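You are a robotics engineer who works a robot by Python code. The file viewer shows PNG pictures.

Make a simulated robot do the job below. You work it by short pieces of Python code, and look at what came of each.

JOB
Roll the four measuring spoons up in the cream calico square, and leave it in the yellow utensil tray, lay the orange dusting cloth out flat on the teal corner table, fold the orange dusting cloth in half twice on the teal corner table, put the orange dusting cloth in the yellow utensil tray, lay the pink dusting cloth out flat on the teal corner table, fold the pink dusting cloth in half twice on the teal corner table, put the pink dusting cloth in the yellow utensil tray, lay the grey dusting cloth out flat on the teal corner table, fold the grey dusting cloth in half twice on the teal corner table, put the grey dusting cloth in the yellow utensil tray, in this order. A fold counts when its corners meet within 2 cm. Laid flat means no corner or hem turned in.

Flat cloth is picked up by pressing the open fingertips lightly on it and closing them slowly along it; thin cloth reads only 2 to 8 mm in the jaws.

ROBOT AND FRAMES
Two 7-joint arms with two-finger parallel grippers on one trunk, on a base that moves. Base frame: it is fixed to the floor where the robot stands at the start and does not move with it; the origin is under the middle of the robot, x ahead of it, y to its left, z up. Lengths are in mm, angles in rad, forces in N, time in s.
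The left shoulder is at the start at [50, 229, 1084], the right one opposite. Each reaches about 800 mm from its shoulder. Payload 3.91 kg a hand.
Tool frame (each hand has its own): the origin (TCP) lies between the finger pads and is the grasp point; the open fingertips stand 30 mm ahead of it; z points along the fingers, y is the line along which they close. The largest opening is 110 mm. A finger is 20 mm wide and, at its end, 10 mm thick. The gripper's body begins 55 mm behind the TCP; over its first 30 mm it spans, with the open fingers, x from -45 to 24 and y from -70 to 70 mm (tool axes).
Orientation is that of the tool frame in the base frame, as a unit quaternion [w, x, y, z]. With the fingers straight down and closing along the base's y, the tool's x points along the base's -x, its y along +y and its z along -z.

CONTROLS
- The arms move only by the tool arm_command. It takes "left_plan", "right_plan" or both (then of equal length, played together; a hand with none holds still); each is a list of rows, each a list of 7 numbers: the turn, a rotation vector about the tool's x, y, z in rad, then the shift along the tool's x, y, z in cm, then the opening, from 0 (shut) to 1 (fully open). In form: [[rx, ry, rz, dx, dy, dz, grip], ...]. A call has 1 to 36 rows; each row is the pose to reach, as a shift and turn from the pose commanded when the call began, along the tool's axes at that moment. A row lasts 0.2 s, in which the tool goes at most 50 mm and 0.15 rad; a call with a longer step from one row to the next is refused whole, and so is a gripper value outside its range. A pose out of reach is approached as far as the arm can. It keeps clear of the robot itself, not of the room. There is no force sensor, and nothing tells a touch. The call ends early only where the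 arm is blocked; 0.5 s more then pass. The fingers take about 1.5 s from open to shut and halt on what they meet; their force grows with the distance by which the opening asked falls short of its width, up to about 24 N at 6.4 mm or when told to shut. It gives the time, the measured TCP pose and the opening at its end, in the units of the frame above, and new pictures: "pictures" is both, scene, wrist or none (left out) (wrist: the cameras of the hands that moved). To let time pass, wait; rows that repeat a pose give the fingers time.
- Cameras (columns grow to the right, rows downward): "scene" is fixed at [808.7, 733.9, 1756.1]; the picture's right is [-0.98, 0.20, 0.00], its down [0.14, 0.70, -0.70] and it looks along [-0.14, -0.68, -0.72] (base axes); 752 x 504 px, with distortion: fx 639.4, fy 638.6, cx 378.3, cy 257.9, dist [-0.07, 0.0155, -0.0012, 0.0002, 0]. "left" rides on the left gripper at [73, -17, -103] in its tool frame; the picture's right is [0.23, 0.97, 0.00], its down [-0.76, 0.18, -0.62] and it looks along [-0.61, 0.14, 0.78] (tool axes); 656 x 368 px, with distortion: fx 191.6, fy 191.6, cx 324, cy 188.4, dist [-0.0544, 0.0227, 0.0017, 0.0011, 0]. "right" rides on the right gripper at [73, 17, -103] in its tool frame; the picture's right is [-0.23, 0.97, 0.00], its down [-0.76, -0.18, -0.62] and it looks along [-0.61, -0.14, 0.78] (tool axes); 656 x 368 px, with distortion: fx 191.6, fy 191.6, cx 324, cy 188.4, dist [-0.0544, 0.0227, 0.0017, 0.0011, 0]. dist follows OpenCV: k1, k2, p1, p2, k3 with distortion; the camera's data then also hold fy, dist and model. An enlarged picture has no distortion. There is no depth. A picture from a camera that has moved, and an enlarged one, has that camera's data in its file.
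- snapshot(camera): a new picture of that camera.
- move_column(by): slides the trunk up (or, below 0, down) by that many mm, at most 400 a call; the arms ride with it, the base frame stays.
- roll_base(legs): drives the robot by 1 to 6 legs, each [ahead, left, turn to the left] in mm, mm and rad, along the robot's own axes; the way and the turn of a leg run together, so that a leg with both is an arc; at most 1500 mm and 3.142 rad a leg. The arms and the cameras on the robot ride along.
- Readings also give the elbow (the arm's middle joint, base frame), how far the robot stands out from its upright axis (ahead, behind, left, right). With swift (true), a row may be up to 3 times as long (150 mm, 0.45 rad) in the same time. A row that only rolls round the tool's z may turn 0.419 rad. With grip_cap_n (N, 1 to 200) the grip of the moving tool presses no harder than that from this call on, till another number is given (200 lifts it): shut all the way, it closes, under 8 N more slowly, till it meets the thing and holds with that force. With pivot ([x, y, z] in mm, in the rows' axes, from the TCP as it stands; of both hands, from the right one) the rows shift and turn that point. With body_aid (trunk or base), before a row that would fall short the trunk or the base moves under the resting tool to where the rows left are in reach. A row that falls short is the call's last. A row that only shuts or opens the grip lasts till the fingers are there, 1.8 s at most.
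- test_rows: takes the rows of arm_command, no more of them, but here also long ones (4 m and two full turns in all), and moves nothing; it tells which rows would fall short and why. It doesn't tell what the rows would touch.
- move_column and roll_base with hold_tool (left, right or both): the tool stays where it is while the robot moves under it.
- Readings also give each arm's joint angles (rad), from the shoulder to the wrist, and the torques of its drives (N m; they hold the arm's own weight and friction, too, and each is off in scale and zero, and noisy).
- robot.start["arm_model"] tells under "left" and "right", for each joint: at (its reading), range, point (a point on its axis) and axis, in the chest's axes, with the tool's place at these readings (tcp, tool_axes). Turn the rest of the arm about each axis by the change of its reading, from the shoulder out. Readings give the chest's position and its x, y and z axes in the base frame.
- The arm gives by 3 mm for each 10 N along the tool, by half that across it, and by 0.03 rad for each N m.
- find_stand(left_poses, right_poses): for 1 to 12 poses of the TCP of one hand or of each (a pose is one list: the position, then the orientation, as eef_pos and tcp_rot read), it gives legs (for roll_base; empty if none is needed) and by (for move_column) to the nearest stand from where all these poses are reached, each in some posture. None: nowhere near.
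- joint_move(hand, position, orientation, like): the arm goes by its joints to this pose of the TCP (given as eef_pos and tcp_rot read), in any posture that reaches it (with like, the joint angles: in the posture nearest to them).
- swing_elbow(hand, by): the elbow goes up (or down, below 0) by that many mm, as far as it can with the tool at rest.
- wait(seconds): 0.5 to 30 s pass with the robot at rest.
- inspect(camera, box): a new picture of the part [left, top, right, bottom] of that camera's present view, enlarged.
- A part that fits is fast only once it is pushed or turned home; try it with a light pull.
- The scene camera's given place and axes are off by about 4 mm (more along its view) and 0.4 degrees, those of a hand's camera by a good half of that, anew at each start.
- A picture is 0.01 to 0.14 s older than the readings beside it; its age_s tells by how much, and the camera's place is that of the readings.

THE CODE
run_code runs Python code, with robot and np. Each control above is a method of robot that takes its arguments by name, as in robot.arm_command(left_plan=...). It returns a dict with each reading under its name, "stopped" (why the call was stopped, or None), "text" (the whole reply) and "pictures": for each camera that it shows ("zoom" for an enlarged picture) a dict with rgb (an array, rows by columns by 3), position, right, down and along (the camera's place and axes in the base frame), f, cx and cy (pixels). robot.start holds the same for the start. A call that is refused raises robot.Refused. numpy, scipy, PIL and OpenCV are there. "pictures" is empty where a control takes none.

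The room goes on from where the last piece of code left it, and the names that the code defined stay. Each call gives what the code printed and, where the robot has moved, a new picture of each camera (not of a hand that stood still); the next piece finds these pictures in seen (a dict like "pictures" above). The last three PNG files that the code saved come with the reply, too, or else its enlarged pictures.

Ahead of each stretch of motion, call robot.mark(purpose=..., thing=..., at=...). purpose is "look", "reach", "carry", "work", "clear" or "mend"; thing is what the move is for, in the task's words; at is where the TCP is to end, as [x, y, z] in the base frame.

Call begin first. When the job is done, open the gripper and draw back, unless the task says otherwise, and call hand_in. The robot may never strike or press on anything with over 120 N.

Request:
begin()

```text
The code runs in /workdir/runs/start0.
time: 0.0
left_eef_pos: [415.4, -2.1, 1086.1]
left_tcp_rot: [0.003, 0.002, 1.0, -0.002]
left_width: 109.9
left_joint angles: [2.098, 0.229, -1.625, 1.511, -1.068, 1.662, -1.854]
left_joint torques: [16.18, 1.28, 8.86, -3.38, 0.03, 0.09, 0.0]
left_elbow: [315.1, 280.0, 1237.1]
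right_eef_pos: [366.6, -276.5, 978.2]
right_tcp_rot: [0.004, -0.001, 1.0, 0.002]
right_width: 109.9
right_joint angles: [-0.375, 2.316, 0.394, 2.135, -1.005, 1.15, -2.409]
right_joint torques: [11.15, 4.91, 6.07, -2.87, 0.03, 0.01, 0.05]
right_elbow: [145.8, -452.0, 1278.9]
trunk travel left (down, up): [-304.0, 199.0]
robot x, y, heading: [1.3, 0.6, -0.003]
stands out: [460.0, 300.0, 340.0, 520.0]
chest position: [-0.1, -0.1, 1084.4]
chest axes: [[1.0, 0.0, 0.0], [0.0, 1.0, 0.0], [0.0, 0.0, 1.0]]
at 0 s; pictures: scene, right, left
```

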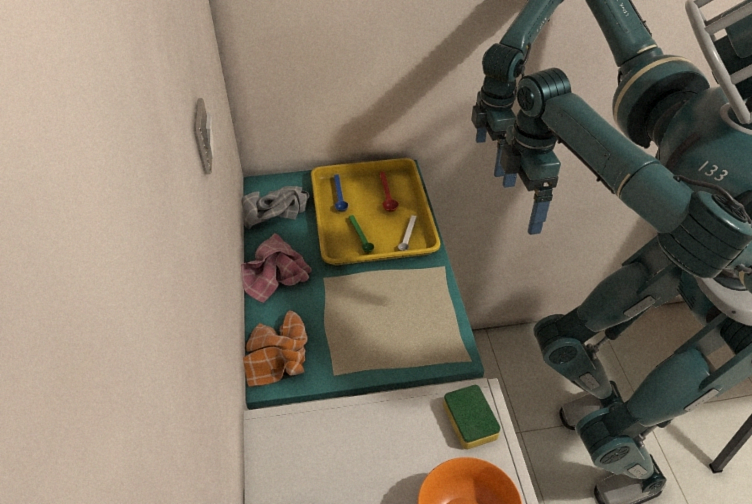

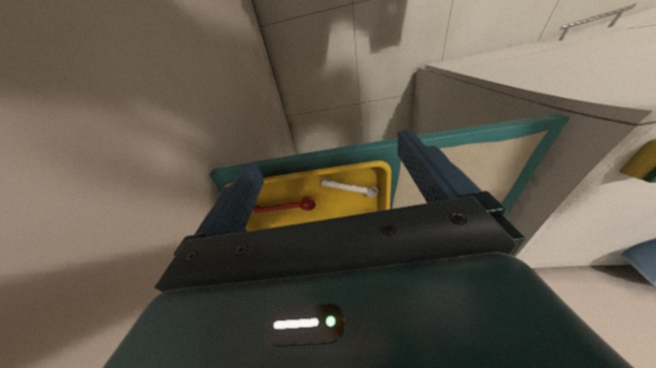

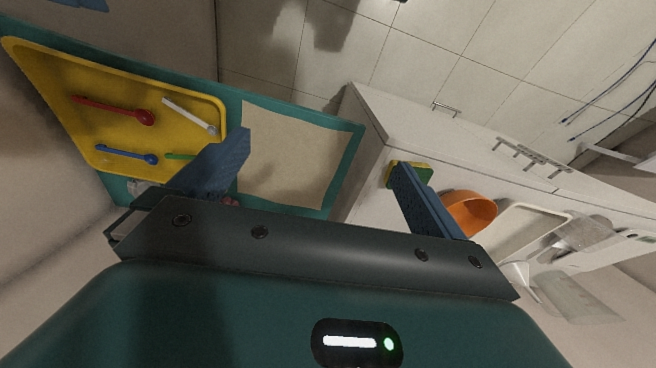

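```python
import json
print(robot.start.keys())
for k,v in robot.start.items():
    if k not in('pictures','text'): print(k, v)
for c,p in robot.start['pictures'].items():
    print(c,{k:v for k,v in p.items() if k!='rgb'})
r=robot.inspect(camera='scene',box=[225,140,505,420])
print({k:v for k,v in r['pictures']['zoom'].items() if k!='rgb'}, r['pictures']['zoom']['rgb'].shape)
```

```text
dict_keys(['stopped', 'text', 'time', 'left_eef_pos', 'left_tcp_rot', 'left_width', 'left_joint angles', 'left_joint torques', 'left_elbow', 'right_eef_pos', 'right_tcp_rot', 'right_width', 'right_joint angles', 'right_joint torques', 'right_elbow', 'trunk travel left (down, up)', 'robot x, y, heading', 'stands out', 'chest position', 'chest axes', 'pictures', 'arm_model'])
stopped None
time 0.0
left_eef_pos [415.4, -2.1, 1086.1]
left_tcp_rot [0.003, 0.002, 1.0, -0.002]
left_width 109.9
left_joint angles [2.098, 0.229, -1.625, 1.511, -1.068, 1.662, -1.854]
left_joint torques [16.18, 1.28, 8.86, -3.38, 0.03, 0.09, 0.0]
left_elbow [315.1, 280.0, 1237.1]
right_eef_pos [366.6, -276.5, 978.2]
right_tcp_rot [0.004, -0.001, 1.0, 0.002]
right_width 109.9
right_joint angles [-0.375, 2.316, 0.394, 2.135, -1.005, 1.15, -2.409]
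right_joint torques [11.15, 4.91, 6.07, -2.87, 0.03, 0.01, 0.05]
right_elbow [145.8, -452.0, 1278.9]
trunk travel left (down, up) [-304.0, 199.0]
robot x, y, heading [1.3, 0.6, -0.003]
stands out [460.0, 300.0, 340.0, 520.0]
chest position [-0.1, -0.1, 1084.4]
chest axes [[1.0, 0.0, 0.0], [0.0, 1.0, 0.0], [0.0, 0.0, 1.0]]
arm_model {'left': {'at': [2.09736, 0.22951, -1.62508, 1.51111, -1.06762, 1.66138, -1.85284], 'range': [[-1.15192, 2.96706], [-0.40143, 2.56563], [-2.56563, 2.56563], [0.03491, 2.51327], [-2.86234, 2.86234], [-2.00713, 2.00713], [-3.00197, 3.00197]], 'point': [[50.0, 164.6, 0.0], [50.0, 229.0, 0.0], [128.3, 250.2, 45.5], [315.5, 280.1, 153.0], [358.3, 193.9, 172.0], [414.0, -1.4, 191.6], [414.4, -1.6, 136.6]], 'axis': [[0.0, -1.0, 0.0], [-0.5025, 0.0, 0.8646], [-0.8419, -0.2275, -0.4893], [0.4911, 0.0529, -0.8695], [-0.2734, 0.9571, -0.0962], [0.9614, 0.2752, 0.0051], [-0.0065, 0.0041, 1.0]], 'slides': [False, False, False, False, False, False, False], 'tcp': [415.3, -2.1, 1.6], 'tool_axes': [[-1.0, 0.0033, -0.0065], [0.0033, 1.0, -0.0041], [0.0065, -0.0041, -1.0]]}, 'right': {'at': [-0.37542, 2.31605, 0.39514, 2.13471, -1.00601, 1.14982, -2.40908], 'range': [[-1.15192, 2.96706], [-0.40143, 2.56563], [-2.56563, 2.56563], [0.03491, 2.51327], [-2.86234, 2.86234], [-2.00713, 2.00713], [-3.00197, 3.00197]], 'point': [[50.0, -164.6, 0.0], [50.0, -229.0, 0.0], [73.1, -297.3, 58.7], [146.3, -451.6, 194.1], [226.1, -402.3, 165.5], [365.0, -277.2, 83.7], [365.4, -277.0, 28.7]], 'axis': [[0.0, -1.0, 0.0], [-0.9304, 0.0, 0.3666], [0.2486, -0.7349, 0.631], [-0.1095, 0.6259, 0.7722], [0.6805, 0.6135, -0.4007], [-0.6706, 0.7418, -0.0033], [0.0087, 0.0034, -1.0]], 'slides': [False, False, False, False, False, False, False], 'tcp': [366.6, -276.6, -106.3], 'tool_axes':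 [[-1.0, -0.0025, -0.0087], [-0.0026, 1.0, 0.0033], [0.0087, 0.0034, -1.0]]}}
scene {'position': array([ 808.7,  733.9, 1756.1]), 'right': array([-0.9797,  0.2004,  0.    ]), 'down': array([ 0.1438,  0.7031, -0.6964]), 'along': array([-0.1395, -0.6823, -0.7177]), 'f': 639.4, 'cx': 378.3, 'cy': 257.9, 'fy': 638.6, 'dist': array([-0.07  ,  0.0155, -0.0012,  0.0002,  0.    ]), 'model': 'radial', 'age_s': 0.019}
right {'position': array([ 292. , -259.9, 1080.5]), 'right': array([0.225 , 0.9743, 0.0061]), 'down': array([ 0.7566, -0.1787,  0.629 ]), 'along': array([ 0.6139, -0.1369, -0.7773]), 'f': 191.6, 'cx': 324.0, 'cy': 188.4, 'fy': 191.6, 'dist': array([-0.0544,  0.0227,  0.0017,  0.0011,  0.    ]), 'model': 'radial', 'age_s': 0.032}
left {'position': array([ 341. ,  -19.4, 1188.1]), 'right': array([-0.2236,  0.9747, -0.0045]), 'down': array([0.7582, 0.1769, 0.6275]), 'along': array([ 0.6124,  0.1369, -0.7786]), 'f': 191.6, 'cx': 324.0, 'cy': 188.4, 'fy': 191.6, 'dist': array([-0.0544,  0.0227,  0.0017,  0.0011,  0.    ]), 'model': 'radial', 'age_s': 0.017}
{'position': array([ 808.7,  733.9, 1756.1]), 'right': array([-0.9797,  0.2004,  0.    ]), 'down': array([ 0.1438,  0.7031, -0.6964]), 'along': array([-0.1395, -0.6823, -0.7177]), 'f': 1139.4, 'cx': 400.0, 'cy': 211.3, 'age_s': 0.019} (503, 752, 3)
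at 0 s; pictures: 002_zoom.png
```

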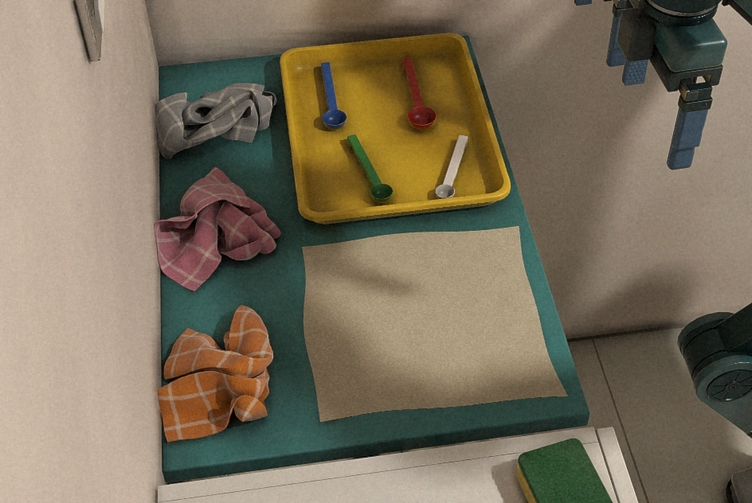

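```python
import cv2
from PIL import Image, ImageDraw
from scipy.spatial.transform import Rotation as Rot
def ray(p,u,v):
    if 'dist' in p and p.get('dist') is not None:
        K=np.array([[p['f'],0,p['cx']],[0,p.get('fy',p['f']),p['cy']],[0,0,1]])
        x,y=cv2.undistortPoints(np.array([[[u,v]]],float),K,np.array(p['dist'],float))[0,0]
    else:
        x=(u-p['cx'])/p['f'];y=(v-p['cy'])/p['f']
    d=x*np.array(p['right'])+y*np.array(p['down'])+np.array(p['along'])
    return np.array(p['position'],float),d/np.linalg.norm(d)
def onz(p,u,v,z):
    o,d=ray(p,u,v);return o+d*(z-o[2])/d[2]
def tri(*obs):
    A=np.zeros((3,3));b=np.zeros(3);rs=[ray(*o) for o in obs]
    for o,d in rs:
        M=np.eye(3)-np.outer(d,d);A+=M;b+=M@o
    X=np.linalg.solve(A,b)
    return X,[round(float(np.linalg.norm(np.cross(X-o,d))),1) for o,d in rs]
def proj(p,X):
    X=np.atleast_2d(np.array(X,float))-np.array(p['position'])
    x=X@np.array(p['right']);y=X@np.array(p['down']);z=X@np.array(p['along'])
    x=x/z;y=y/z
    if p.get('dist') is not None:
        k1,k2,p1,p2,k3=p['dist'];r2=x*x+y*y;s=1+k1*r2+k2*r2*r2+k3*r2**3
        x,y=x*s+2*p1*x*y+p2*(r2+2*x*x),y*s+p1*(r2+2*y*y)+2*p2*x*y
    return np.stack([x*p['f']+p['cx'],y*p.get('fy',p['f'])+p['cy']],-1)
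def zoom(cam,box):
    return robot.inspect(camera=cam,box=box)['pictures']['zoom']
Z1=zoom('left',[0,20,240,220])
Z2=zoom('left',[200,60,440,240])
Z3=zoom('right',[200,100,580,240])
for z in (Z1,Z2,Z3): print({k:v for k,v in z.items() if k!='rgb'},z['rgb'].shape)
```

```text
{'position': array([ 341. ,  -19.4, 1188.1]), 'right': array([-0.2236,  0.9747, -0.0045]), 'down': array([0.7582, 0.1769, 0.6275]), 'along': array([ 0.6124,  0.1369, -0.7786]), 'f': 344.6, 'cx': 690.3, 'cy': 314.8, 'age_s': 0.017} (373, 656, 3)
{'position': array([ 341. ,  -19.4, 1188.1]), 'right': array([-0.2236,  0.9747, -0.0045]), 'down': array([0.7582, 0.1769, 0.6275]), 'along': array([ 0.6124,  0.1369, -0.7786]), 'f': 384.3, 'cx': 337.1, 'cy': 267.4, 'age_s': 0.017} (373, 656, 3)
{'position': array([ 292. , -259.9, 1080.5]), 'right': array([0.225 , 0.9743, 0.0061]), 'down': array([ 0.7566, -0.1787,  0.629 ]), 'along': array([ 0.6139, -0.1369, -0.7773]), 'f': 323.4, 'cx': 215.8, 'cy': 219.0, 'age_s': 0.032} (373, 656, 3)
at 0 s; pictures: 003_zoom.png, 004_zoom.png, 005_zoom.png
```

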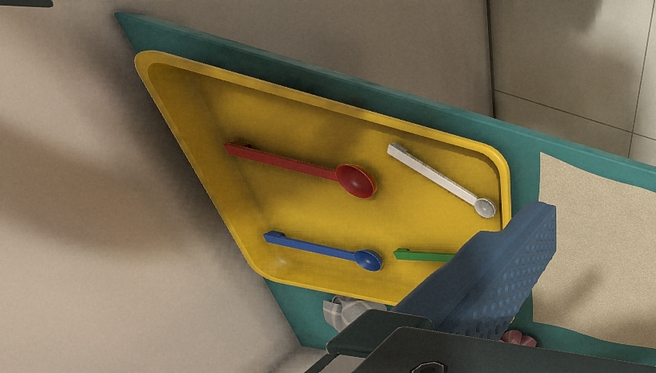

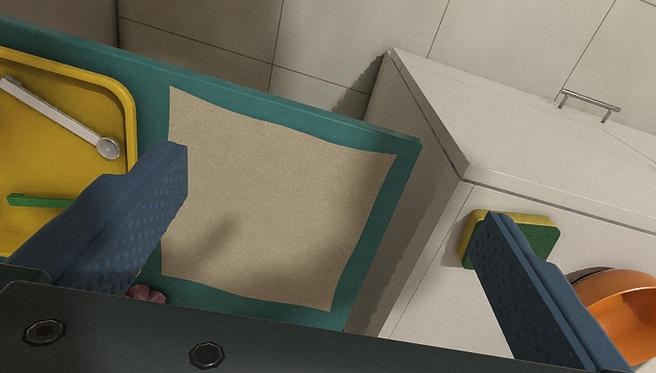

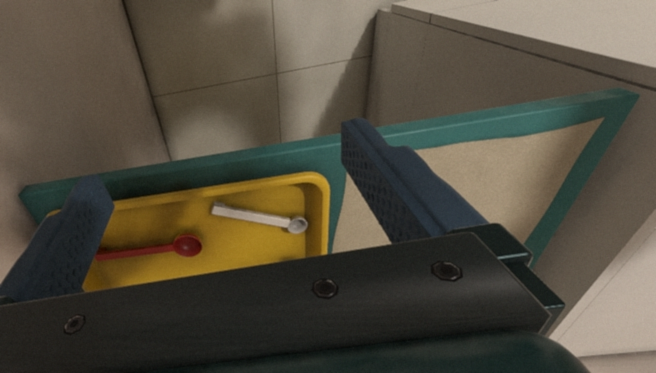

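```python
Z0=r['pictures']['zoom']
print('cloth near-right corner',tri((Z0,519,227),(Z2,170,86)))
print('cloth near-left corner',tri((Z0,567,396),(Z2,396,154),(Z3,604,118)))
print('cloth far-left',tri((Z0,320,421),(Z2,330,311)))
print('cloth far-right',tri((Z0,303,247),(Z2,161,274)))
print('table nl',tri((Z0,589,411),(Z2,422,144),(Z3,639,94)))
print('white bowl',tri((Z0,444.5,190),(Z1,485,208),(Z3,298,225)))
print('white end',tri((Z0,463,137),(Z1,392,150),(Z3,213,210)))
print('red bowl',tri((Z0,421.5,117),(Z1,356,181),(Z3,187,246)))
print('red end',tri((Z0,409,57),(Z1,227,149)))
print('blue bowl',tri((Z0,334,118),(Z1,369,260)))
print('blue end',tri((Z0,325,63),(Z1,266,237)))
print('green end',tri((Z0,352,136),(Z1,396,255)))
print('counter corner',tri((Z0,611,428),(Z2,470,166)))
ZS=zoom('scene',[305,152,445,270])
ZC=zoom('scene',[230,175,330,395])
```

```text
cloth near-right corner (array([ 480.31657329, -165.84736528,  755.91825132]), [3.3, 3.3])
cloth near-left corner (array([498.49737156,  88.00310477, 766.3045609 ]), [3.1, 5.3, 4.4])
cloth far-left (array([758.63642758,  65.86492337, 764.28826982]), [3.3, 3.3])
cloth far-right (array([ 741.1389044 , -184.74249763,  761.28656081]), [5.9, 5.9])
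table nl (array([481.05339858, 111.35911255, 765.21685564]), [1.9, 3.8, 3.2])
white bowl (array([ 556.78570328, -221.46269684,  782.39013536]), [4.2, 6.6, 3.8])
white end (array([ 511.92595998, -314.16077512,  779.81553793]), [4.7, 5.9, 3.2])
red bowl (array([ 555.86974131, -358.92827596,  784.62555628]), [5.9, 7.8, 3.8])
red end (array([ 546.87842591, -489.47371065,  779.9396778 ]), [5.2, 5.2])
blue bowl (array([ 668.50400927, -390.92522847,  774.28248306]), [5.4, 5.4])
blue end (array([ 661.35963513, -508.97766937,  773.91880453]), [6.3, 6.3])
green end (array([ 651.66412057, -352.59977801,  773.83022758]), [5.8, 5.8])
counter corner (array([478.50502328, 157.1658531 , 798.1771619 ]), [0.7, 0.7])
at 0 s; pictures: 006_zoom.png, 007_zoom.png
```

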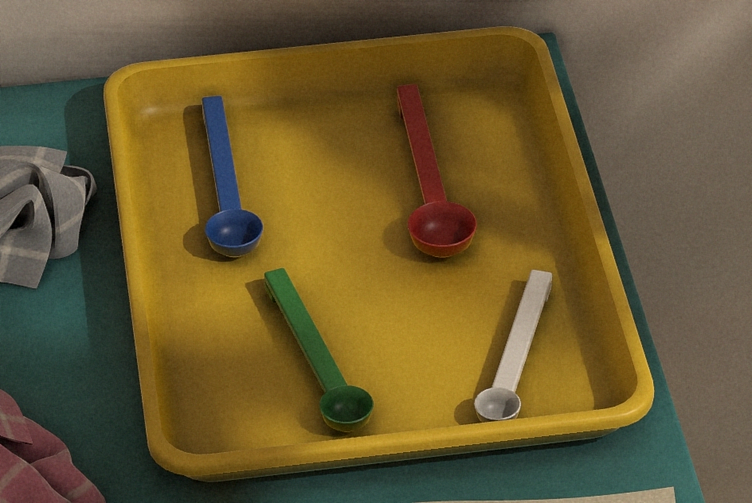

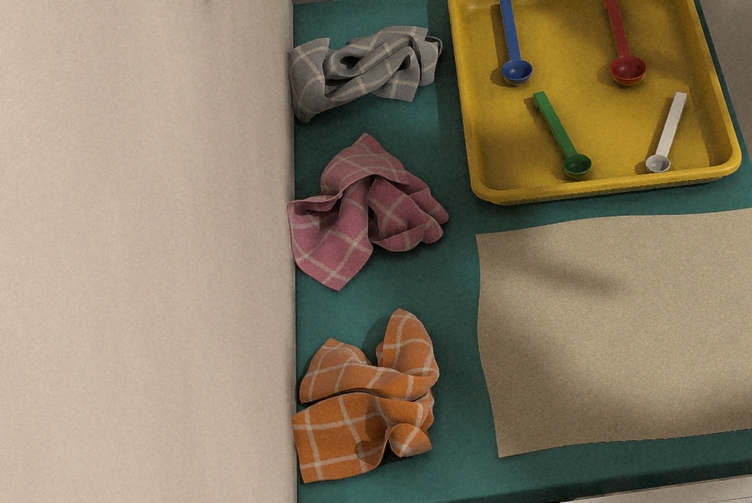

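```python
def ortho(p,z,xr=(430,1000),yr=(-620,220),s=1.2,grid=50,name=None):
    # picture: up = +x (far), left = +y  (as the robot sees it)
    xs=np.arange(xr[1],xr[0],-1/s);ys=np.arange(yr[1],yr[0],-1/s)
    Y,X=np.meshgrid(ys,xs)
    P=np.stack([X.ravel(),Y.ravel(),np.full(X.size,z)],-1)
    uv=proj(p,P).reshape(X.shape+(2,)).astype(np.float32)
    im=cv2.remap(np.ascontiguousarray(p['rgb']),uv[...,0],uv[...,1],cv2.INTER_CUBIC)
    I=Image.fromarray(im);d=ImageDraw.Draw(I,'RGBA')
    if grid:
        for x in range(int(np.ceil(xr[0]/grid))*grid,int(xr[1])+1,grid):
            v=(xr[1]-x)*s;d.line([(0,v),(I.width,v)],fill=(255,255,255,60));d.text((2,v-11),str(x),fill=(255,255,0,255))
        for y in range(int(np.ceil(yr[0]/grid))*grid,int(yr[1])+1,grid):
            u=(yr[1]-y)*s;d.line([(u,0),(u,I.height)],fill=(255,255,255,60));d.text((u+2,2),str(y),fill=(255,255,0,255))
    if name: I.save(name)
    return I
ortho(Z0,760,name='o.png')
for n,uv in dict(tnl=(589,411),tfl=(162,472),tfr=(158,67),tnr=(473,37)).items(): print(n,onz(Z0,*uv,760))
for n,uv in dict(a=(519,227),b=(567,396),c=(320,421),d=(303,247)).items(): print(n,onz(Z0,*uv,760))
for n,uv in dict(a=(170,86),b=(396,154),c=(330,311),d=(161,274),t=(422,144)).items(): print(n,onz(Z2,*uv,760))
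print(onz(Z3,604,118,760),onz(Z3,639,94,760),onz(Z3,19,190,760),onz(Z1,115,13,760))
```

```text
tnl [480.35902264 110.17525393 760.        ]
tfl [920.05336155  94.14484971 760.        ]
tfr [ 888.40218094 -553.99290307  760.        ]
tnr [ 443.18445989 -532.5064473   760.        ]
a [ 480.21748197 -158.6396168   760.        ]
b [497.15040749  87.54948667 760.        ]
c [756.59403017  66.23363444 760.        ]
d [ 739.2104729 -178.4342497  760.       ]
a [ 481.35392865 -167.20917136  760.        ]
b [498.30985505  84.50659929 760.        ]
c [766.21062258  64.70514747 760.        ]
d [ 747.92407803 -190.86351589  760.        ]
t [480.4328861  109.51118163 760.        ]
[506.79857295 101.06368926 760.        ] [486.96922882 122.23429537 760.        ] [ 448.58572171 -533.07784044  760.        ] [ 445.27003691 -552.72578682  760.        ]
at 0 s; pictures: o.png
```

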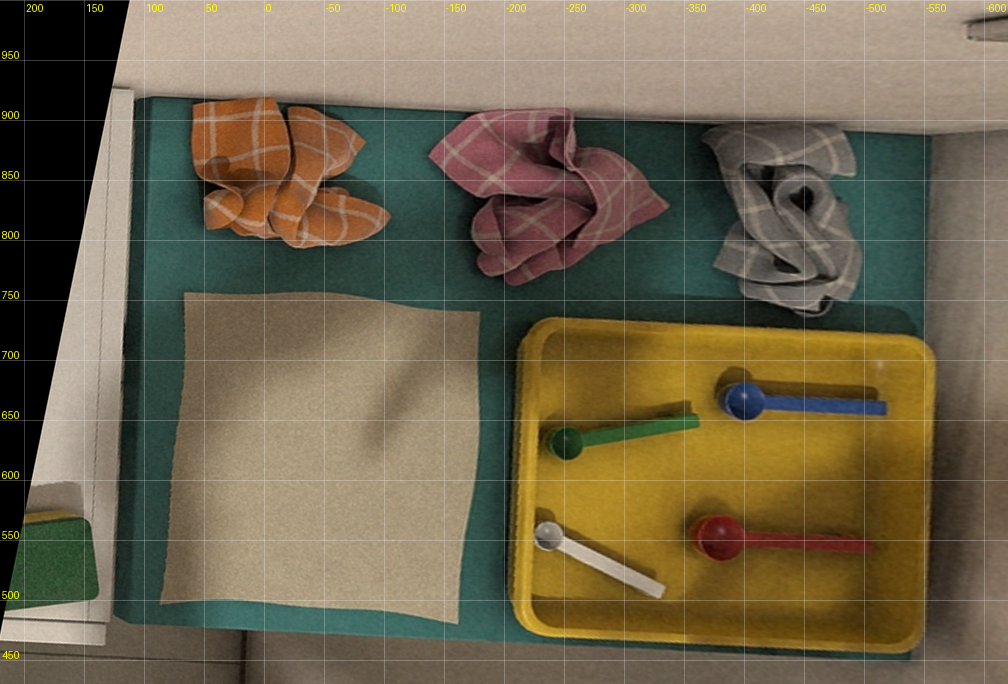

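```python
S0=robot.start['pictures']
ZA=zoom('scene',[430,250,752,504])
ZB=zoom('left',[180,0,480,170])
ZD=zoom('left',[330,100,600,300])
print('wall floor scene',onz(S0['scene'],475,329,0),onz(S0['scene'],535,320,0))
print('wall floor left',onz(S0['left'],214,5,0),onz(S0['left'],218,68,0))
print('wall floor right',onz(S0['right'],252,5,0),onz(S0['right'],296,148,0))
print('counter foot',onz(S0['left'],351,82,0),onz(S0['right'],420,68,0))
q=[0,0,1,0]
print(robot.find_stand(left_poses=[[520,60,790]+q,[780,60,790]+q],right_poses=[[520,-150,790]+q,[670,-450,795]+q,[780,-430,800]+q])['text'])
print(robot.test_rows(right_plan=[[0,0,0,-20,-15,15,1]])['text'])
```

```text
wall floor scene [ 208.236848   -531.93032679    0.        ] [ -10.82287607 -526.87544574    0.        ]
wall floor left [ 333.15737136 -546.6903953     0.        ] [ 589.23416899 -556.9769498     0.        ]
wall floor right [ 117.11695927 -521.43883065    0.        ] [ 790.46416942 -546.92555398    0.        ]
counter foot [499.60352379 165.19858694   0.        ] [511.314244   179.19046531   0.        ]
legs: [[300.0, -150.0, 0.0]]
by: -300.0
right hand would fall short: row 1 (row 1: joint 1, 7 at its end (1 is at the shoulder); short by 31.0 mm and 0.0 rad; another posture of the arm reaches the last pose; with body_aid the robot looks for a place from which the rows are in reach)
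at 0 s; pictures: scene, 008_zoom.png, 009_zoom.png, 010_zoom.png
```

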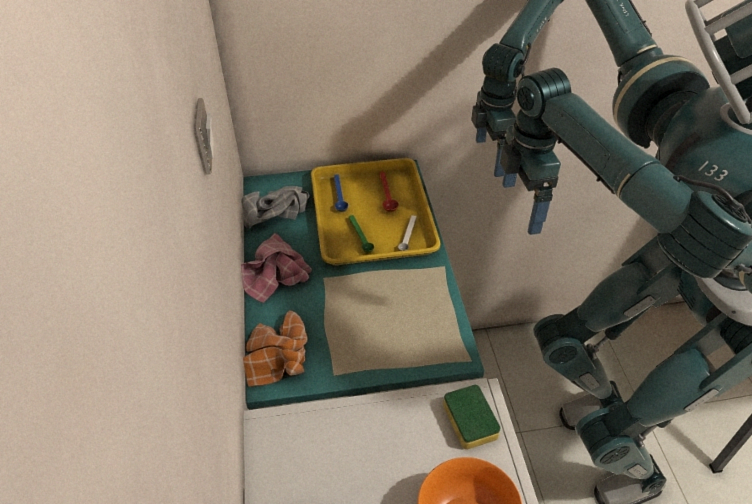

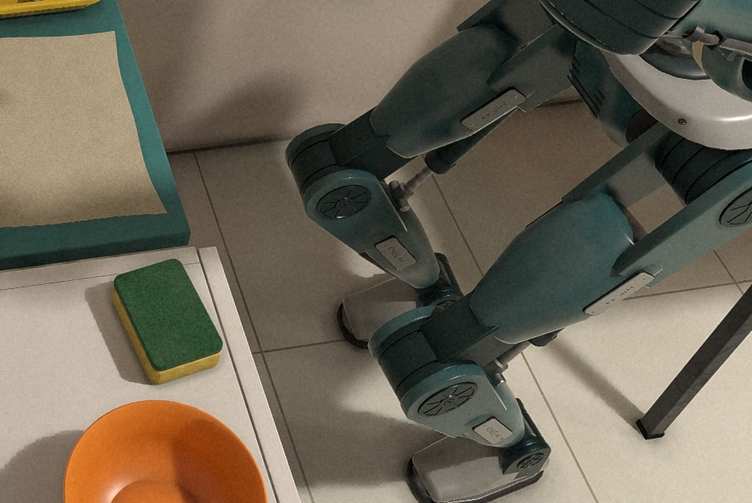

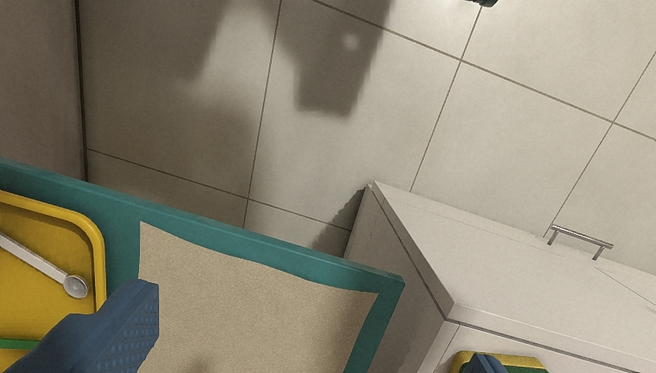

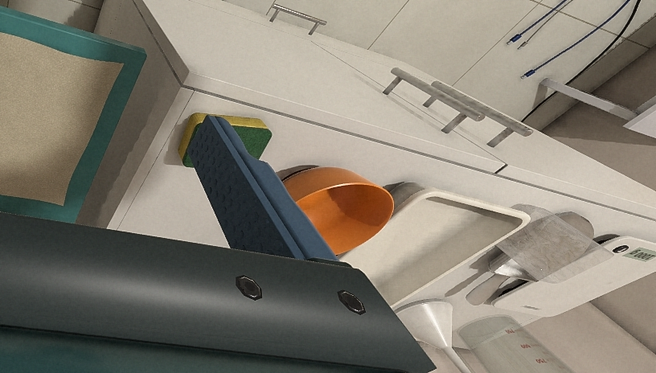

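```python
def ony(p,u,v,y):
    o,d=ray(p,u,v);return o+d*(y-o[1])/d[1]
print('toes',onz(ZA,408,475,10),onz(ZA,337,315,10),'heel',onz(ZA,548,470,10))
for y in (160,190,220): print('lknee',ony(ZA,447,400,y))
for y in (-40,-70,-100): print('rknee',ony(ZA,343,203,y))
print('counter corner',tri((ZA,215,248),(ZD,182,88)), tri((ZA,198,249),(ZD,195,90)))
print('sponge',tri((ZA,222,347),(ZD,272,128)))
AM=robot.start['arm_model']
def fk(h,q,full=False):
    m=AM[h];R=np.eye(3);t=np.zeros(3);pts=[];axs=[]
    for i in range(7):
        a=np.array(m['axis'][i]);a=a/np.linalg.norm(a);p=np.array(m['point'][i])
        pts.append(R@p+t);axs.append(R@a)
        Ri=Rot.from_rotvec(a*(q[i]-m['at'][i])).as_matrix()
        t=R@(p-Ri@p)+t;R=R@Ri
    P=R@np.array(m['tcp'])+t;T=R@np.array(m['tool_axes']).T
    return (P,T,np.array(pts),np.array(axs)) if full else (P,T)
for h in ('left','right'):
    P,T,pts,axs=fk(h,np.zeros(7),True);print(h,P.round(),'\n',T.round(2),'\n',pts.round(),'\n',axs.round(2))
```

```text
toes [ 55.59028335 111.80928044  10.        ] [  53.16854392 -155.53346181   10.        ] heel [-148.08377789  145.85746625   10.        ]
lknee [120.47815591 160.         362.12130539]
lknee [156.45420631 190.         434.99002962]
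lknee [192.4302567  220.         507.85875386]
rknee [205.11560511 -40.         519.0807358 ]
rknee [181.71783816 -70.         471.12805725]
rknee [ 158.3200712  -100.          423.17537871]
counter corner (array([487.16741421, 156.95065904, 806.12092668]), [9.7, 9.7]) (array([494.55240649, 164.68840315, 810.16892272]), [2.3, 2.3])
sponge (array([512.19408033, 270.64811529, 827.72287196]), [1.2, 1.2])
left [  50.  229. -800.] 
 [[-1.  0.  0.]
 [ 0.  1. -0.]
 [-0. -0. -1.]] 
 [[  50.  165.    0.]
 [  50.  229.    0.]
 [  50.  229.  -93.]
 [  70.  229. -310.]
 [  50.  229. -406.]
 [  50.  229. -610.]
 [  50.  229. -665.]] 
 [[ 0. -1.  0.]
 [ 1.  0. -0.]
 [ 0. -0.  1.]
 [-0. -1. -0.]
 [-0. -0.  1.]
 [-0. -1. -0.]
 [-0.  0.  1.]]
right [  50. -229. -800.] 
 [[-1. -0.  0.]
 [-0.  1.  0.]
 [-0. -0. -1.]] 
 [[  50. -165.    0.]
 [  50. -229.    0.]
 [  50. -229.  -93.]
 [  70. -229. -310.]
 [  50. -229. -406.]
 [  50. -229. -610.]
 [  50. -229. -665.]] 
 [[ 0. -1.  0.]
 [-1.  0. -0.]
 [ 0. -0. -1.]
 [-0. -1. -0.]
 [ 0. -0. -1.]
 [ 0. -1. -0.]
 [ 0.  0. -1.]]
at 0 s; pictures: none, as the robot has not moved
```

```python
def Rz(a): return Rot.from_rotvec([0,0,a]).as_matrix()
def Ry(a): return Rot.from_rotvec([0,a,0]).as_matrix()
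def Rx(a): return Rot.from_rotvec([a,0,0]).as_matrix()
D0=np.diag([-1.,1,-1])
rad=np.radians
def tool(yaw=0,tilt=0,tdir=0):
    # yaw (deg) about vertical from the standard down pose; tilt (deg): fingers point toward heading tdir (deg)
    ax=np.array([np.sin(rad(tdir)),-np.cos(rad(tdir)),0])
    return Rot.from_rotvec(ax*rad(tilt)).as_matrix()@Rz(rad(yaw))@D0
def quat(R):
    x,y,z,w=Rot.from_matrix(R).as_quat();return [float(w),float(x),float(y),float(z)]
def qmat(q): return Rot.from_quat([q[1],q[2],q[3],q[0]]).as_matrix()
def ik_all(h,P,R,stand,n=72):
    # returns list of (swivel, q, elbow(base), margin, branch)
    bx,by,bh,bz=stand
    B=Rz(bh);Pc=B.T@(np.array(P,float)-[bx,by,bz]);Rc=B.T@R
    s=1 if h=='left' else -1
    S=np.array([50,229.*s,0]);W=Pc-190*Rc[:,2];d=np.linalg.norm(W-S)
    l1=np.hypot(20,310);l2=np.hypot(20,300)
    if d>l1+l2-1: return []
    g=np.arccos(np.clip((d*d-l1*l1-l2*l2)/(2*l1*l2),-1,1));q4=g+np.arctan2(20,310)+np.arctan2(20,300)
    e0=np.array([20,0,-310.]);w0=e0+Ry(-q4)@np.array([-20,0,-300.])
    u=(W-S)/d;dn=np.array([0,0,-1.]);a=dn-u*(dn@u);a/=np.linalg.norm(a);b=np.cross(u,a)*s
    u0=w0/np.linalg.norm(w0);a0=e0-u0*(e0@u0);a0/=np.linalg.norm(a0)
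    F0=np.stack([u0,a0,np.cross(u0,a0)],1);rg=np.array(AM[h]['range']);out=[]
    for sw in np.linspace(-0.5,2.8,n):
        aa=np.cos(sw)*a+np.sin(sw)*b
        R3=np.stack([u,aa,np.cross(u,aa)],1)@F0.T
        y_,x_,z_=Rot.from_matrix(R3).as_euler('YXZ')
        for alt in (0,1):
            if alt: y1,x1,z1=y_+np.pi,np.pi-x_,z_+np.pi
            else: y1,x1,z1=y_,x_,z_
            wr=lambda t:(t+np.pi)%(2*np.pi)-np.pi
            q1,q2,q3=wr(-y1),wr(x1*s),wr(z1*s)
            Rw=(R3@Ry(-q4)).T@Rc@D0.T
            A,Bb,C=Rot.from_matrix(Rw).as_euler('ZYZ')
            for br in (0,1):
                if br: A1,B1,C1=A+np.pi,-Bb,C+np.pi
                else: A1,B1,C1=A,Bb,C
                q=np.array([q1,q2,q3,q4,wr(A1*s),-B1,wr(C1*s)])
                m=np.minimum(q-rg[:,0],rg[:,1]-q)
                if m.min()>0: out.append((sw,q,B@(S+R3@e0)+[bx,by,bz],m,br))
    return out
st=(0,0,0,1084.4)
for h in ('left','right'):
    o=ik_all(h,robot.start[h+'_eef_pos'],qmat(robot.start[h+'_tcp_rot']),st,200)
    b=min(o,key=lambda t:np.abs(t[1]-robot.start[h+'_joint angles']).sum());print(h,b[0],b[1].round(2),b[2].round(),b[4])
def report(h,P,R,stand,label=''):
    o=ik_all(h,P,R,stand,34);s=f'{label:22s}{h[0]} '
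    for br in (0,1):
        oo=[t for t in o if t[4]==br]
        if not oo: s+=f'| br{br} none ';continue
        b=max(oo,key=lambda t:np.delete(t[3],3).min());sw=sorted(set(round(t[0],1) for t in oo))
        s+=f'| br{br} sw {sw[0]:.1f}..{sw[-1]:.1f}({len(sw)}) best {b[0]:.1f} m{np.delete(b[3],3).min():.2f} j7 {b[1][6]:.1f} '
    print(s)
for stand in [(210,20,-0.05,1084),(230,20,-0.05,1200)]:
    print(stand)
    for yaw in (90,-90):
        report('right',[665,-450,800],tool(yaw),stand,f'spoon {yaw}')
        report('right',[520,-290,800],tool(yaw),stand,f'spoon w {yaw}')
        for t in (-40,0,40):
            report('right',[600,-100,800],tool(yaw,t),stand,f'roll {yaw} {t}')
            report('left',[600,20,800],tool(yaw,t),stand,f'roll {yaw} {t}')
    for x in (510,760):
        report('right',[x,-160,790],tool(0),stand,f'corner {x}')
        report('left',[x,70,790],tool(0),stand,f'corner {x}')
```

```text
left 1.887939698492462 [ 2.1   0.23 -1.63  1.51 -1.06  1.66 -1.86] [ 315.  280. 1238.] 1
right 2.219597989949748 [-0.37  2.32  0.39  2.13 -1.    1.15 -2.41] [ 146. -451. 1279.] 1
(210, 20, -0.05, 1084)
spoon 90              r | br0 sw 0.6..2.8(23) best 1.8 m0.71 j7 -1.4 | br1 sw 0.6..2.8(23) best 1.8 m0.71 j7 1.8 
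spoon w 90            r | br0 sw 0.9..2.6(18) best 1.7 m0.68 j7 -0.6 | br1 sw 0.9..2.6(18) best 1.6 m0.53 j7 2.5 
roll 90 -40           r | br0 sw 1.3..2.5(13) best 2.0 m0.45 j7 -0.8 | br1 sw 1.3..2.5(13) best 2.0 m0.45 j7 2.4 
roll 90 -40           l | br0 sw 1.1..2.5(15) best 2.0 m0.49 j7 2.5 | br1 sw 1.1..2.5(15) best 2.0 m0.49 j7 -0.6 
roll 90 0             r | br0 sw 0.9..2.5(17) best 1.7 m0.68 j7 -0.2 | br1 sw 0.9..2.5(17) best 1.2 m0.22 j7 2.8 
roll 90 0             l | br0 sw 0.8..2.7(7) best 0.9 m0.09 j7 2.9 | br1 sw 0.8..2.7(20) best 1.7 m0.68 j7 -0.0 
roll 90 40            r | br0 sw -0.5..2.4(30) best 1.7 m0.57 j7 0.3 | br1 sw -0.5..2.4(15) best 2.0 m0.24 j7 -2.6 
roll 90 40            l | br0 sw -0.4..2.8(30) best 1.9 m0.46 j7 -2.5 | br1 sw -0.4..2.8(25) best 1.9 m0.43 j7 0.7 
spoon -90             r | br0 sw 0.6..2.8(23) best 1.8 m0.71 j7 1.8 | br1 sw 0.6..2.8(23) best 1.8 m0.71 j7 -1.4 
spoon w -90           r | br0 sw 0.9..2.6(18) best 1.6 m0.53 j7 2.5 | br1 sw 0.9..2.6(18) best 1.7 m0.68 j7 -0.6 
roll -90 -40          r | br0 sw 1.3..2.5(13) best 2.0 m0.45 j7 2.4 | br1 sw 1.3..2.5(13) best 2.0 m0.45 j7 -0.8 
roll -90 -40          l | br0 sw 1.1..2.5(15) best 2.0 m0.49 j7 -0.6 | br1 sw 1.1..2.5(15) best 2.0 m0.49 j7 2.5 
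roll -90 0            r | br0 sw 0.9..2.5(17) best 1.2 m0.22 j7 2.8 | br1 sw 0.9..2.5(17) best 1.7 m0.68 j7 -0.2 
roll -90 0            l | br0 sw 0.8..2.7(20) best 1.7 m0.68 j7 -0.0 | br1 sw 0.8..2.7(7) best 0.9 m0.09 j7 2.9 
roll -90 40           r | br0 sw -0.5..2.4(26) best -0.0 m0.41 j7 1.9 | br1 sw -0.5..2.4(18) best 2.0 m0.24 j7 0.6 
roll -90 40           l | br0 sw -0.4..2.8(33) best 1.8 m0.47 j7 0.6 | br1 sw -0.4..2.8(24) best 1.9 m0.43 j7 -2.5 
corner 510            r | br0 sw 0.9..2.3(15) best 1.7 m0.66 j7 1.4 | br1 sw 0.9..2.3(15) best 1.7 m0.66 j7 -1.7 
corner 510            l | br0 sw 0.9..2.7(19) best 1.7 m0.67 j7 1.8 | br1 sw 0.9..2.7(19) best 1.7 m0.67 j7 -1.3 
corner 760            r | br0 sw -0.5..2.5(31) best 1.8 m0.71 j7 0.7 | br1 sw -0.5..2.5(25) best 1.7 m0.59 j7 -2.4 
corner 760            l | br0 sw -0.3..2.5(29) best 1.7 m0.67 j7 1.0 | br1 sw -0.3..2.5(24) best 1.7 m0.67 j7 -2.2 
(230, 20, -0.05, 1200)
spoon 90              r | br0 sw -0.5..2.3(29) best 1.8 m0.91 j7 -1.4 | br1 sw -0.5..2.3(22) best 1.8 m0.91 j7 1.8 
spoon w 90            r | br0 sw -0.4..2.1(26) best 1.7 m0.83 j7 -0.6 | br1 sw -0.4..2.1(19) best 1.4 m0.61 j7 2.3 
roll 90 -40           r | br0 sw 0.9..2.4(16) best 1.9 m0.52 j7 -0.8 | br1 sw 0.9..2.4(16) best 1.9 m0.52 j7 2.3 
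roll 90 -40           l | br0 sw 0.7..2.4(18) best 1.7 m0.51 j7 2.5 | br1 sw 0.7..2.4(18) best 1.7 m0.51 j7 -0.7 
roll 90 0             r | br0 sw -0.4..2.4(29) best 1.6 m0.74 j7 -0.2 | br1 sw -0.4..1.9(17) best 1.0 m0.37 j7 2.6 
roll 90 0             l | br0 sw -0.4..1.2(17) best 0.7 m0.24 j7 2.7 | br1 sw -0.4..2.5(23) best 1.5 m0.70 j7 -0.0 
roll 90 40            r | br0 sw -0.5..2.2(28) best 0.3 m0.74 j7 -0.8 | br1 sw -0.5..2.2(9) best -0.5 m0.10 j7 1.6 
roll 90 40            l | br0 sw -0.5..2.3(26) best 0.1 m0.49 j7 2.5 | br1 sw -0.5..2.3(19) best -0.2 m0.33 j7 -0.8 
spoon -90             r | br0 sw -0.5..2.3(29) best 1.8 m0.91 j7 1.8 | br1 sw -0.5..2.3(22) best 1.8 m0.91 j7 -1.4 
spoon w -90           r | br0 sw -0.4..2.1(26) best 1.4 m0.61 j7 2.3 | br1 sw -0.4..2.1(19) best 1.8 m0.74 j7 -0.6 
roll -90 -40          r | br0 sw 0.9..2.4(16) best 1.9 m0.52 j7 2.3 | br1 sw 0.9..2.4(16) best 1.9 m0.52 j7 -0.8 
roll -90 -40          l | br0 sw 0.7..2.4(18) best 1.7 m0.51 j7 -0.7 | br1 sw 0.7..2.4(18) best 1.7 m0.51 j7 2.5 
roll -90 0            r | br0 sw -0.4..1.9(24) best 1.0 m0.37 j7 2.6 | br1 sw -0.4..2.4(22) best 1.6 m0.74 j7 -0.2 
roll -90 0            l | br0 sw -0.4..2.5(30) best 1.5 m0.70 j7 -0.0 | br1 sw -0.4..1.2(10) best 0.7 m0.24 j7 2.7 
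roll -90 40           r | br0 sw -0.5..2.2(25) best 0.2 m0.67 j7 2.3 | br1 sw -0.5..2.2(9) best -0.5 m0.10 j7 -1.5 
roll -90 40           l | br0 sw -0.5..2.3(29) best 0.2 m0.55 j7 -0.6 | br1 sw -0.5..2.3(19) best -0.2 m0.33 j7 2.3 
corner 510            r | br0 sw -0.5..2.2(28) best 1.6 m0.70 j7 1.4 | br1 sw -0.5..2.2(21) best 1.6 m0.63 j7 -1.7 
corner 510            l | br0 sw -0.5..2.3(29) best 1.5 m0.65 j7 1.8 | br1 sw -0.5..2.3(22) best 1.5 m0.65 j7 -1.4 
corner 760            r | br0 sw -0.5..2.4(30) best 1.6 m0.80 j7 0.7 | br1 sw -0.5..2.4(22) best 1.8 m0.58 j7 -2.4 
corner 760            l | br0 sw -0.4..2.5(30) best 1.4 m0.64 j7 0.9 | br1 sw -0.4..2.5(23) best 1.4 m0.64 j7 -2.2
at 0 s; pictures: none, as the robot has not moved
```

```python
from scipy.interpolate import CubicHermiteSpline, PchipInterpolator
ST={'last':robot.start,'g':{'left':110.,'right':110.}}
def upd(r):
    if 'left_eef_pos' in r: ST['last']=r
    return r
def pose(h):
    r=ST['last'];return np.array(r[h+'_eef_pos'],float),qmat(r[h+'_tcp_rot'])
def status(r=None,hands=('left','right')):
    r=r or ST['last']
    print('t',r['time'],'stopped:',r['stopped'])
    for h in hands:
        R=qmat(r[h+'_tcp_rot'])
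        print(' ',h,r[h+'_eef_pos'],'z',R[:,2].round(2),'x',R[:,0].round(2),'w',r[h+'_width'],'elb',np.round(r[h+'_elbow']),'q',np.round(r[h+'_joint angles'],2))
def sample(P0,R0,g0,wps,scale=1.0,v=170.,w=0.55):
    # wps: (P,R,g[,rows]); None keeps the last value
    Ps=[P0];Rs=[R0];gs=[g0];ts=[0]
    for wp in wps:
        P=Ps[-1] if wp[0] is None else np.array(wp[0],float);R=Rs[-1] if wp[1] is None else wp[1];g=gs[-1] if wp[2] is None else wp[2]
        if len(wp)>3 and wp[3]: n=wp[3]
        else:
            d=np.linalg.norm(P-Ps[-1]);a=Rot.from_matrix(Rs[-1].T@R).magnitude()
            n=max(2,d/v/0.2,a/w/0.2,abs(g-gs[-1])/75/0.2)
        Ps.append(P);Rs.append(R);gs.append(g);ts.append(ts[-1]+int(np.ceil(n*scale-1e-6)))
    rv=[Rot.from_matrix(R0.T@R).as_rotvec() for R in Rs]
    Y=np.hstack([np.array(Ps),np.array(rv)]);ts=np.array(ts,float)
    dY=PchipInterpolator(ts,Y).derivative()(ts)
    dY[0]=0.35*(Y[1]-Y[0])/(ts[1]-ts[0]);dY[-1]=0.2*(Y[-1]-Y[-2])/(ts[-1]-ts[-2])
    T=np.arange(1,ts[-1]+1);S=CubicHermiteSpline(ts,Y,dY)(T);G=np.interp(T,ts,gs)
    return [(s[:3],R0@Rot.from_rotvec(s[3:]).as_matrix(),g) for s,g in zip(S,G)]
def torows(P0,R0,tr):
    return [list(map(float,Rot.from_matrix(R0.T@R).as_rotvec()))+list(map(float,R0.T@(P-P0)/10))+[float(np.clip(g/110,0,1))] for P,R,g in tr]
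def okstep(P0,R0,tr):
    p,r_=P0,R0
    for P,R,g in tr:
        if np.linalg.norm(P-p)>49 or Rot.from_matrix(r_.T@R).magnitude()>0.147: return False
        p,r_=P,R
    return True
def hull(P,R,g):
    tips=np.array([[sx*10,sy*(g/2+t),30] for sx in(-1,1) for sy in(-1,1) for t in(0,10)])
    body=np.array([[x,y,z] for x in(-45,24) for y in(-70,70) for z in(-55,-85,-130)]+[[x,y,z] for x in (55,92) for y in(-40,40) for z in(-92,-130)])
    return P+tips@R.T,P+body@R.T
def plan(left=None,right=None,v=170.,w=0.55):
    sc=1.0
    while True:
        tr={h:sample(*pose(h),ST['g'][h],wp,sc,v,w) for h,wp in(('left',left),('right',right)) if wp}
        if all(okstep(*pose(h),t) for h,t in tr.items()): break
        sc*=1.05
    n=max(len(t) for t in tr.values())
    for h in tr: tr[h]+= [tr[h][-1]]*(n-len(tr[h]))
    return tr,n
def go(left=None,right=None,v=170.,w=0.55,test=False,pics=None,quiet=False,**kw):
    tr,n=plan(left,right,v,w)
    if test:
        for h,t in tr.items():
            hs=[hull(*a) for a in t]
            print(h,'rows',n,'min tip z %.0f body z %.0f'%(min(a[0][:,2].min() for a in hs),min(a[1][:,2].min() for a in hs)),'max x %.0f y %.0f..%.0f'%(max(np.vstack(a)[:,0].max() for a in hs),min(np.vstack(a)[:,1].min() for a in hs),max(np.vstack(a)[:,1].max() for a in hs)))
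        k=int(np.ceil(n/36))
        print(robot.test_rows(**{h+'_plan':torows(*pose(h),t[::-1][::k][::-1]) for h,t in tr.items()})['text']);return
    k=int(np.ceil(n/36));m=int(np.ceil(n/k))
    for i in range(0,n,m):
        a={h+'_plan':torows(*pose(h),t[i:i+m]) for h,t in tr.items()}
        if pics and i+m>=n: a['pictures']=pics
        r=upd(robot.arm_command(**a,**kw))
        for h,t in tr.items(): ST['g'][h]=t[i:i+m][-1][2]
        if r['stopped']: print('STOPPED',r['text']);break
        bad=[h for h,t in tr.items() if np.linalg.norm(pose(h)[0]-t[i:i+m][-1][0])>12]
        if bad: print('SHORT',bad,r['text']);r['stopped']='short';break
    if not quiet: status(r,tuple(tr))
    return r
def snap(c): return robot.snapshot(camera=c)['pictures'][c]
robot.mark(purpose='reach',thing='measuring spoons',at=[562,-200,978])
r=upd(robot.roll_base(legs=[[207,100,-0.047]]))
print(r['text'])
```

```text
time: 6.3
left_eef_pos: [599.6, 65.6, 1086.0]
left_tcp_rot: [0.003, 0.023, 1.0, -0.002]
left_width: 109.9
left_joint angles: [2.098, 0.229, -1.625, 1.511, -1.068, 1.662, -1.854]
left_joint torques: [16.22, 1.27, 8.77, -3.38, 0.03, 0.08, -0.01]
left_elbow: [511.7, 352.0, 1237.1]
right_eef_pos: [539.7, -206.4, 978.1]
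right_tcp_rot: [0.005, 0.019, 1.0, 0.002]
right_width: 109.9
right_joint angles: [-0.375, 2.316, 0.394, 2.135, -1.005, 1.15, -2.409]
right_joint torques: [11.0, 4.94, 6.06, -2.86, 0.02, 0.01, 0.04]
right_elbow: [311.9, -372.2, 1279.1]
trunk travel left (down, up): [-304.0, 199.0]
robot x, y, heading: [182.4, 83.0, -0.039]
stands out: [460.0, 300.0, 340.0, 520.0]
chest position: [184.8, 85.3, 1084.4]
chest axes: [[0.9991, -0.0417, 0.0], [0.0417, 0.9991, 0.0], [0.0, 0.0, 1.0]]
stopped in leg 1: the robot was blocked (the scanner: something stands in the base's way); the commanded pose is now the measured one
at 6 s; pictures: scene, right, left
```

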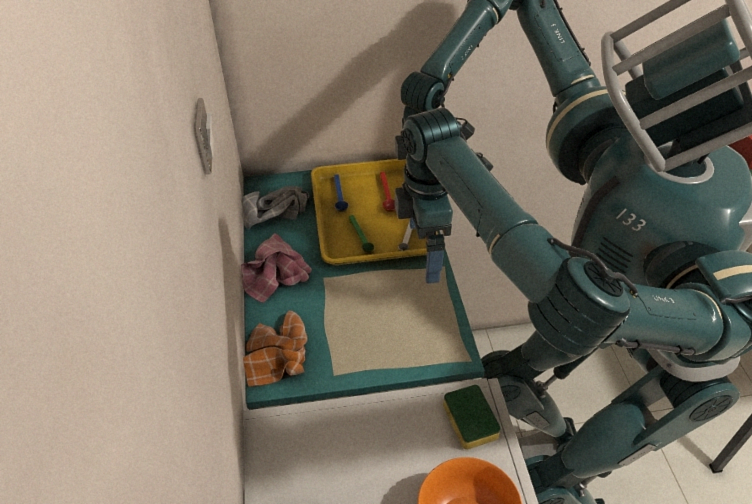

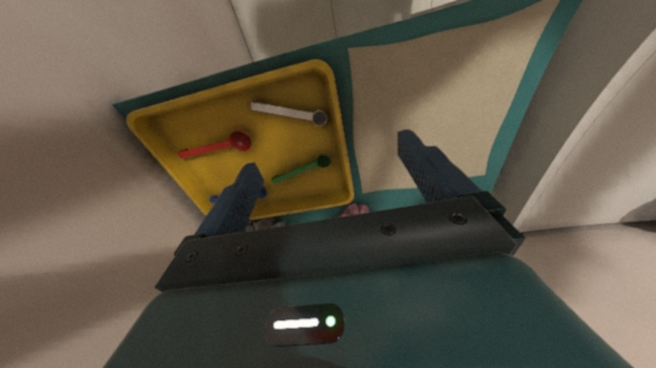

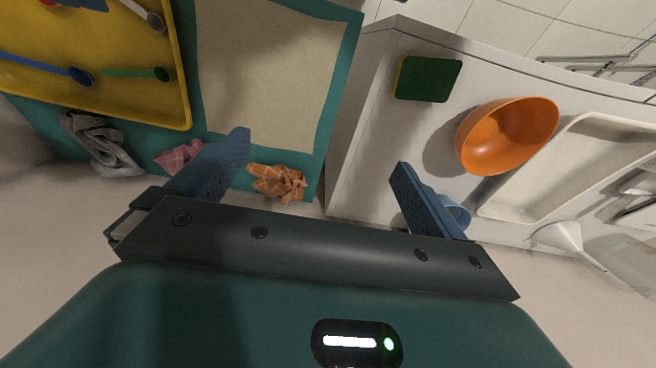

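```python
S1=dict(seen)
Y1=zoom('right',[140,50,380,220])
Y2=zoom('right',[320,0,600,210])
Y3=zoom('left',[170,0,410,200])
```

```text
at 6 s; pictures: 016_zoom.png, 017_zoom.png, 018_zoom.png
```

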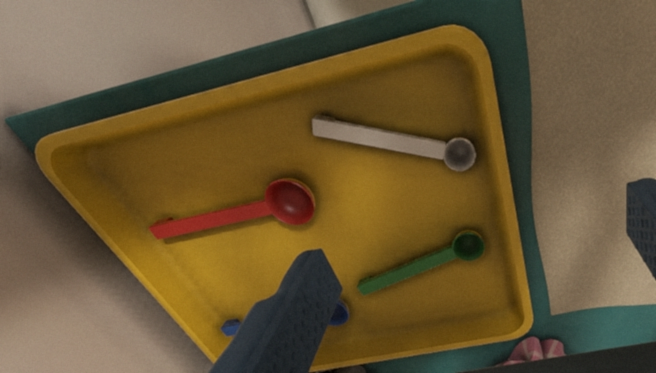

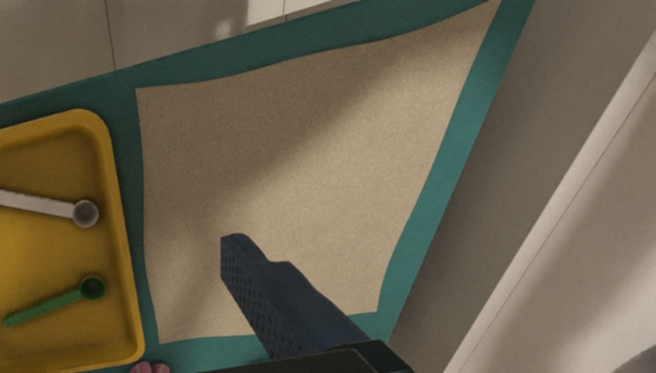

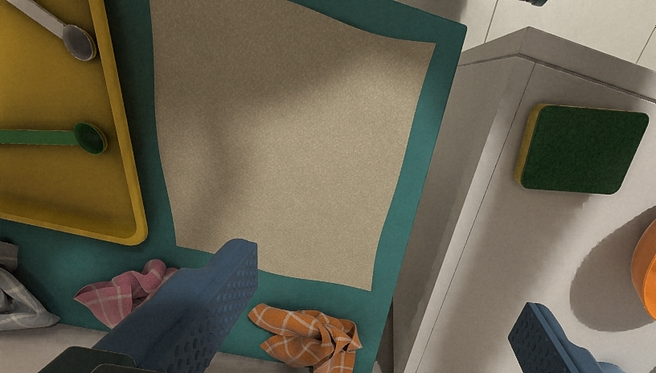

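```python
Y4=zoom('left',[0,0,230,150])
Y5=zoom('scene',[310,255,490,385])
```

```text
at 6 s; pictures: 019_zoom.png, 020_zoom.png
```

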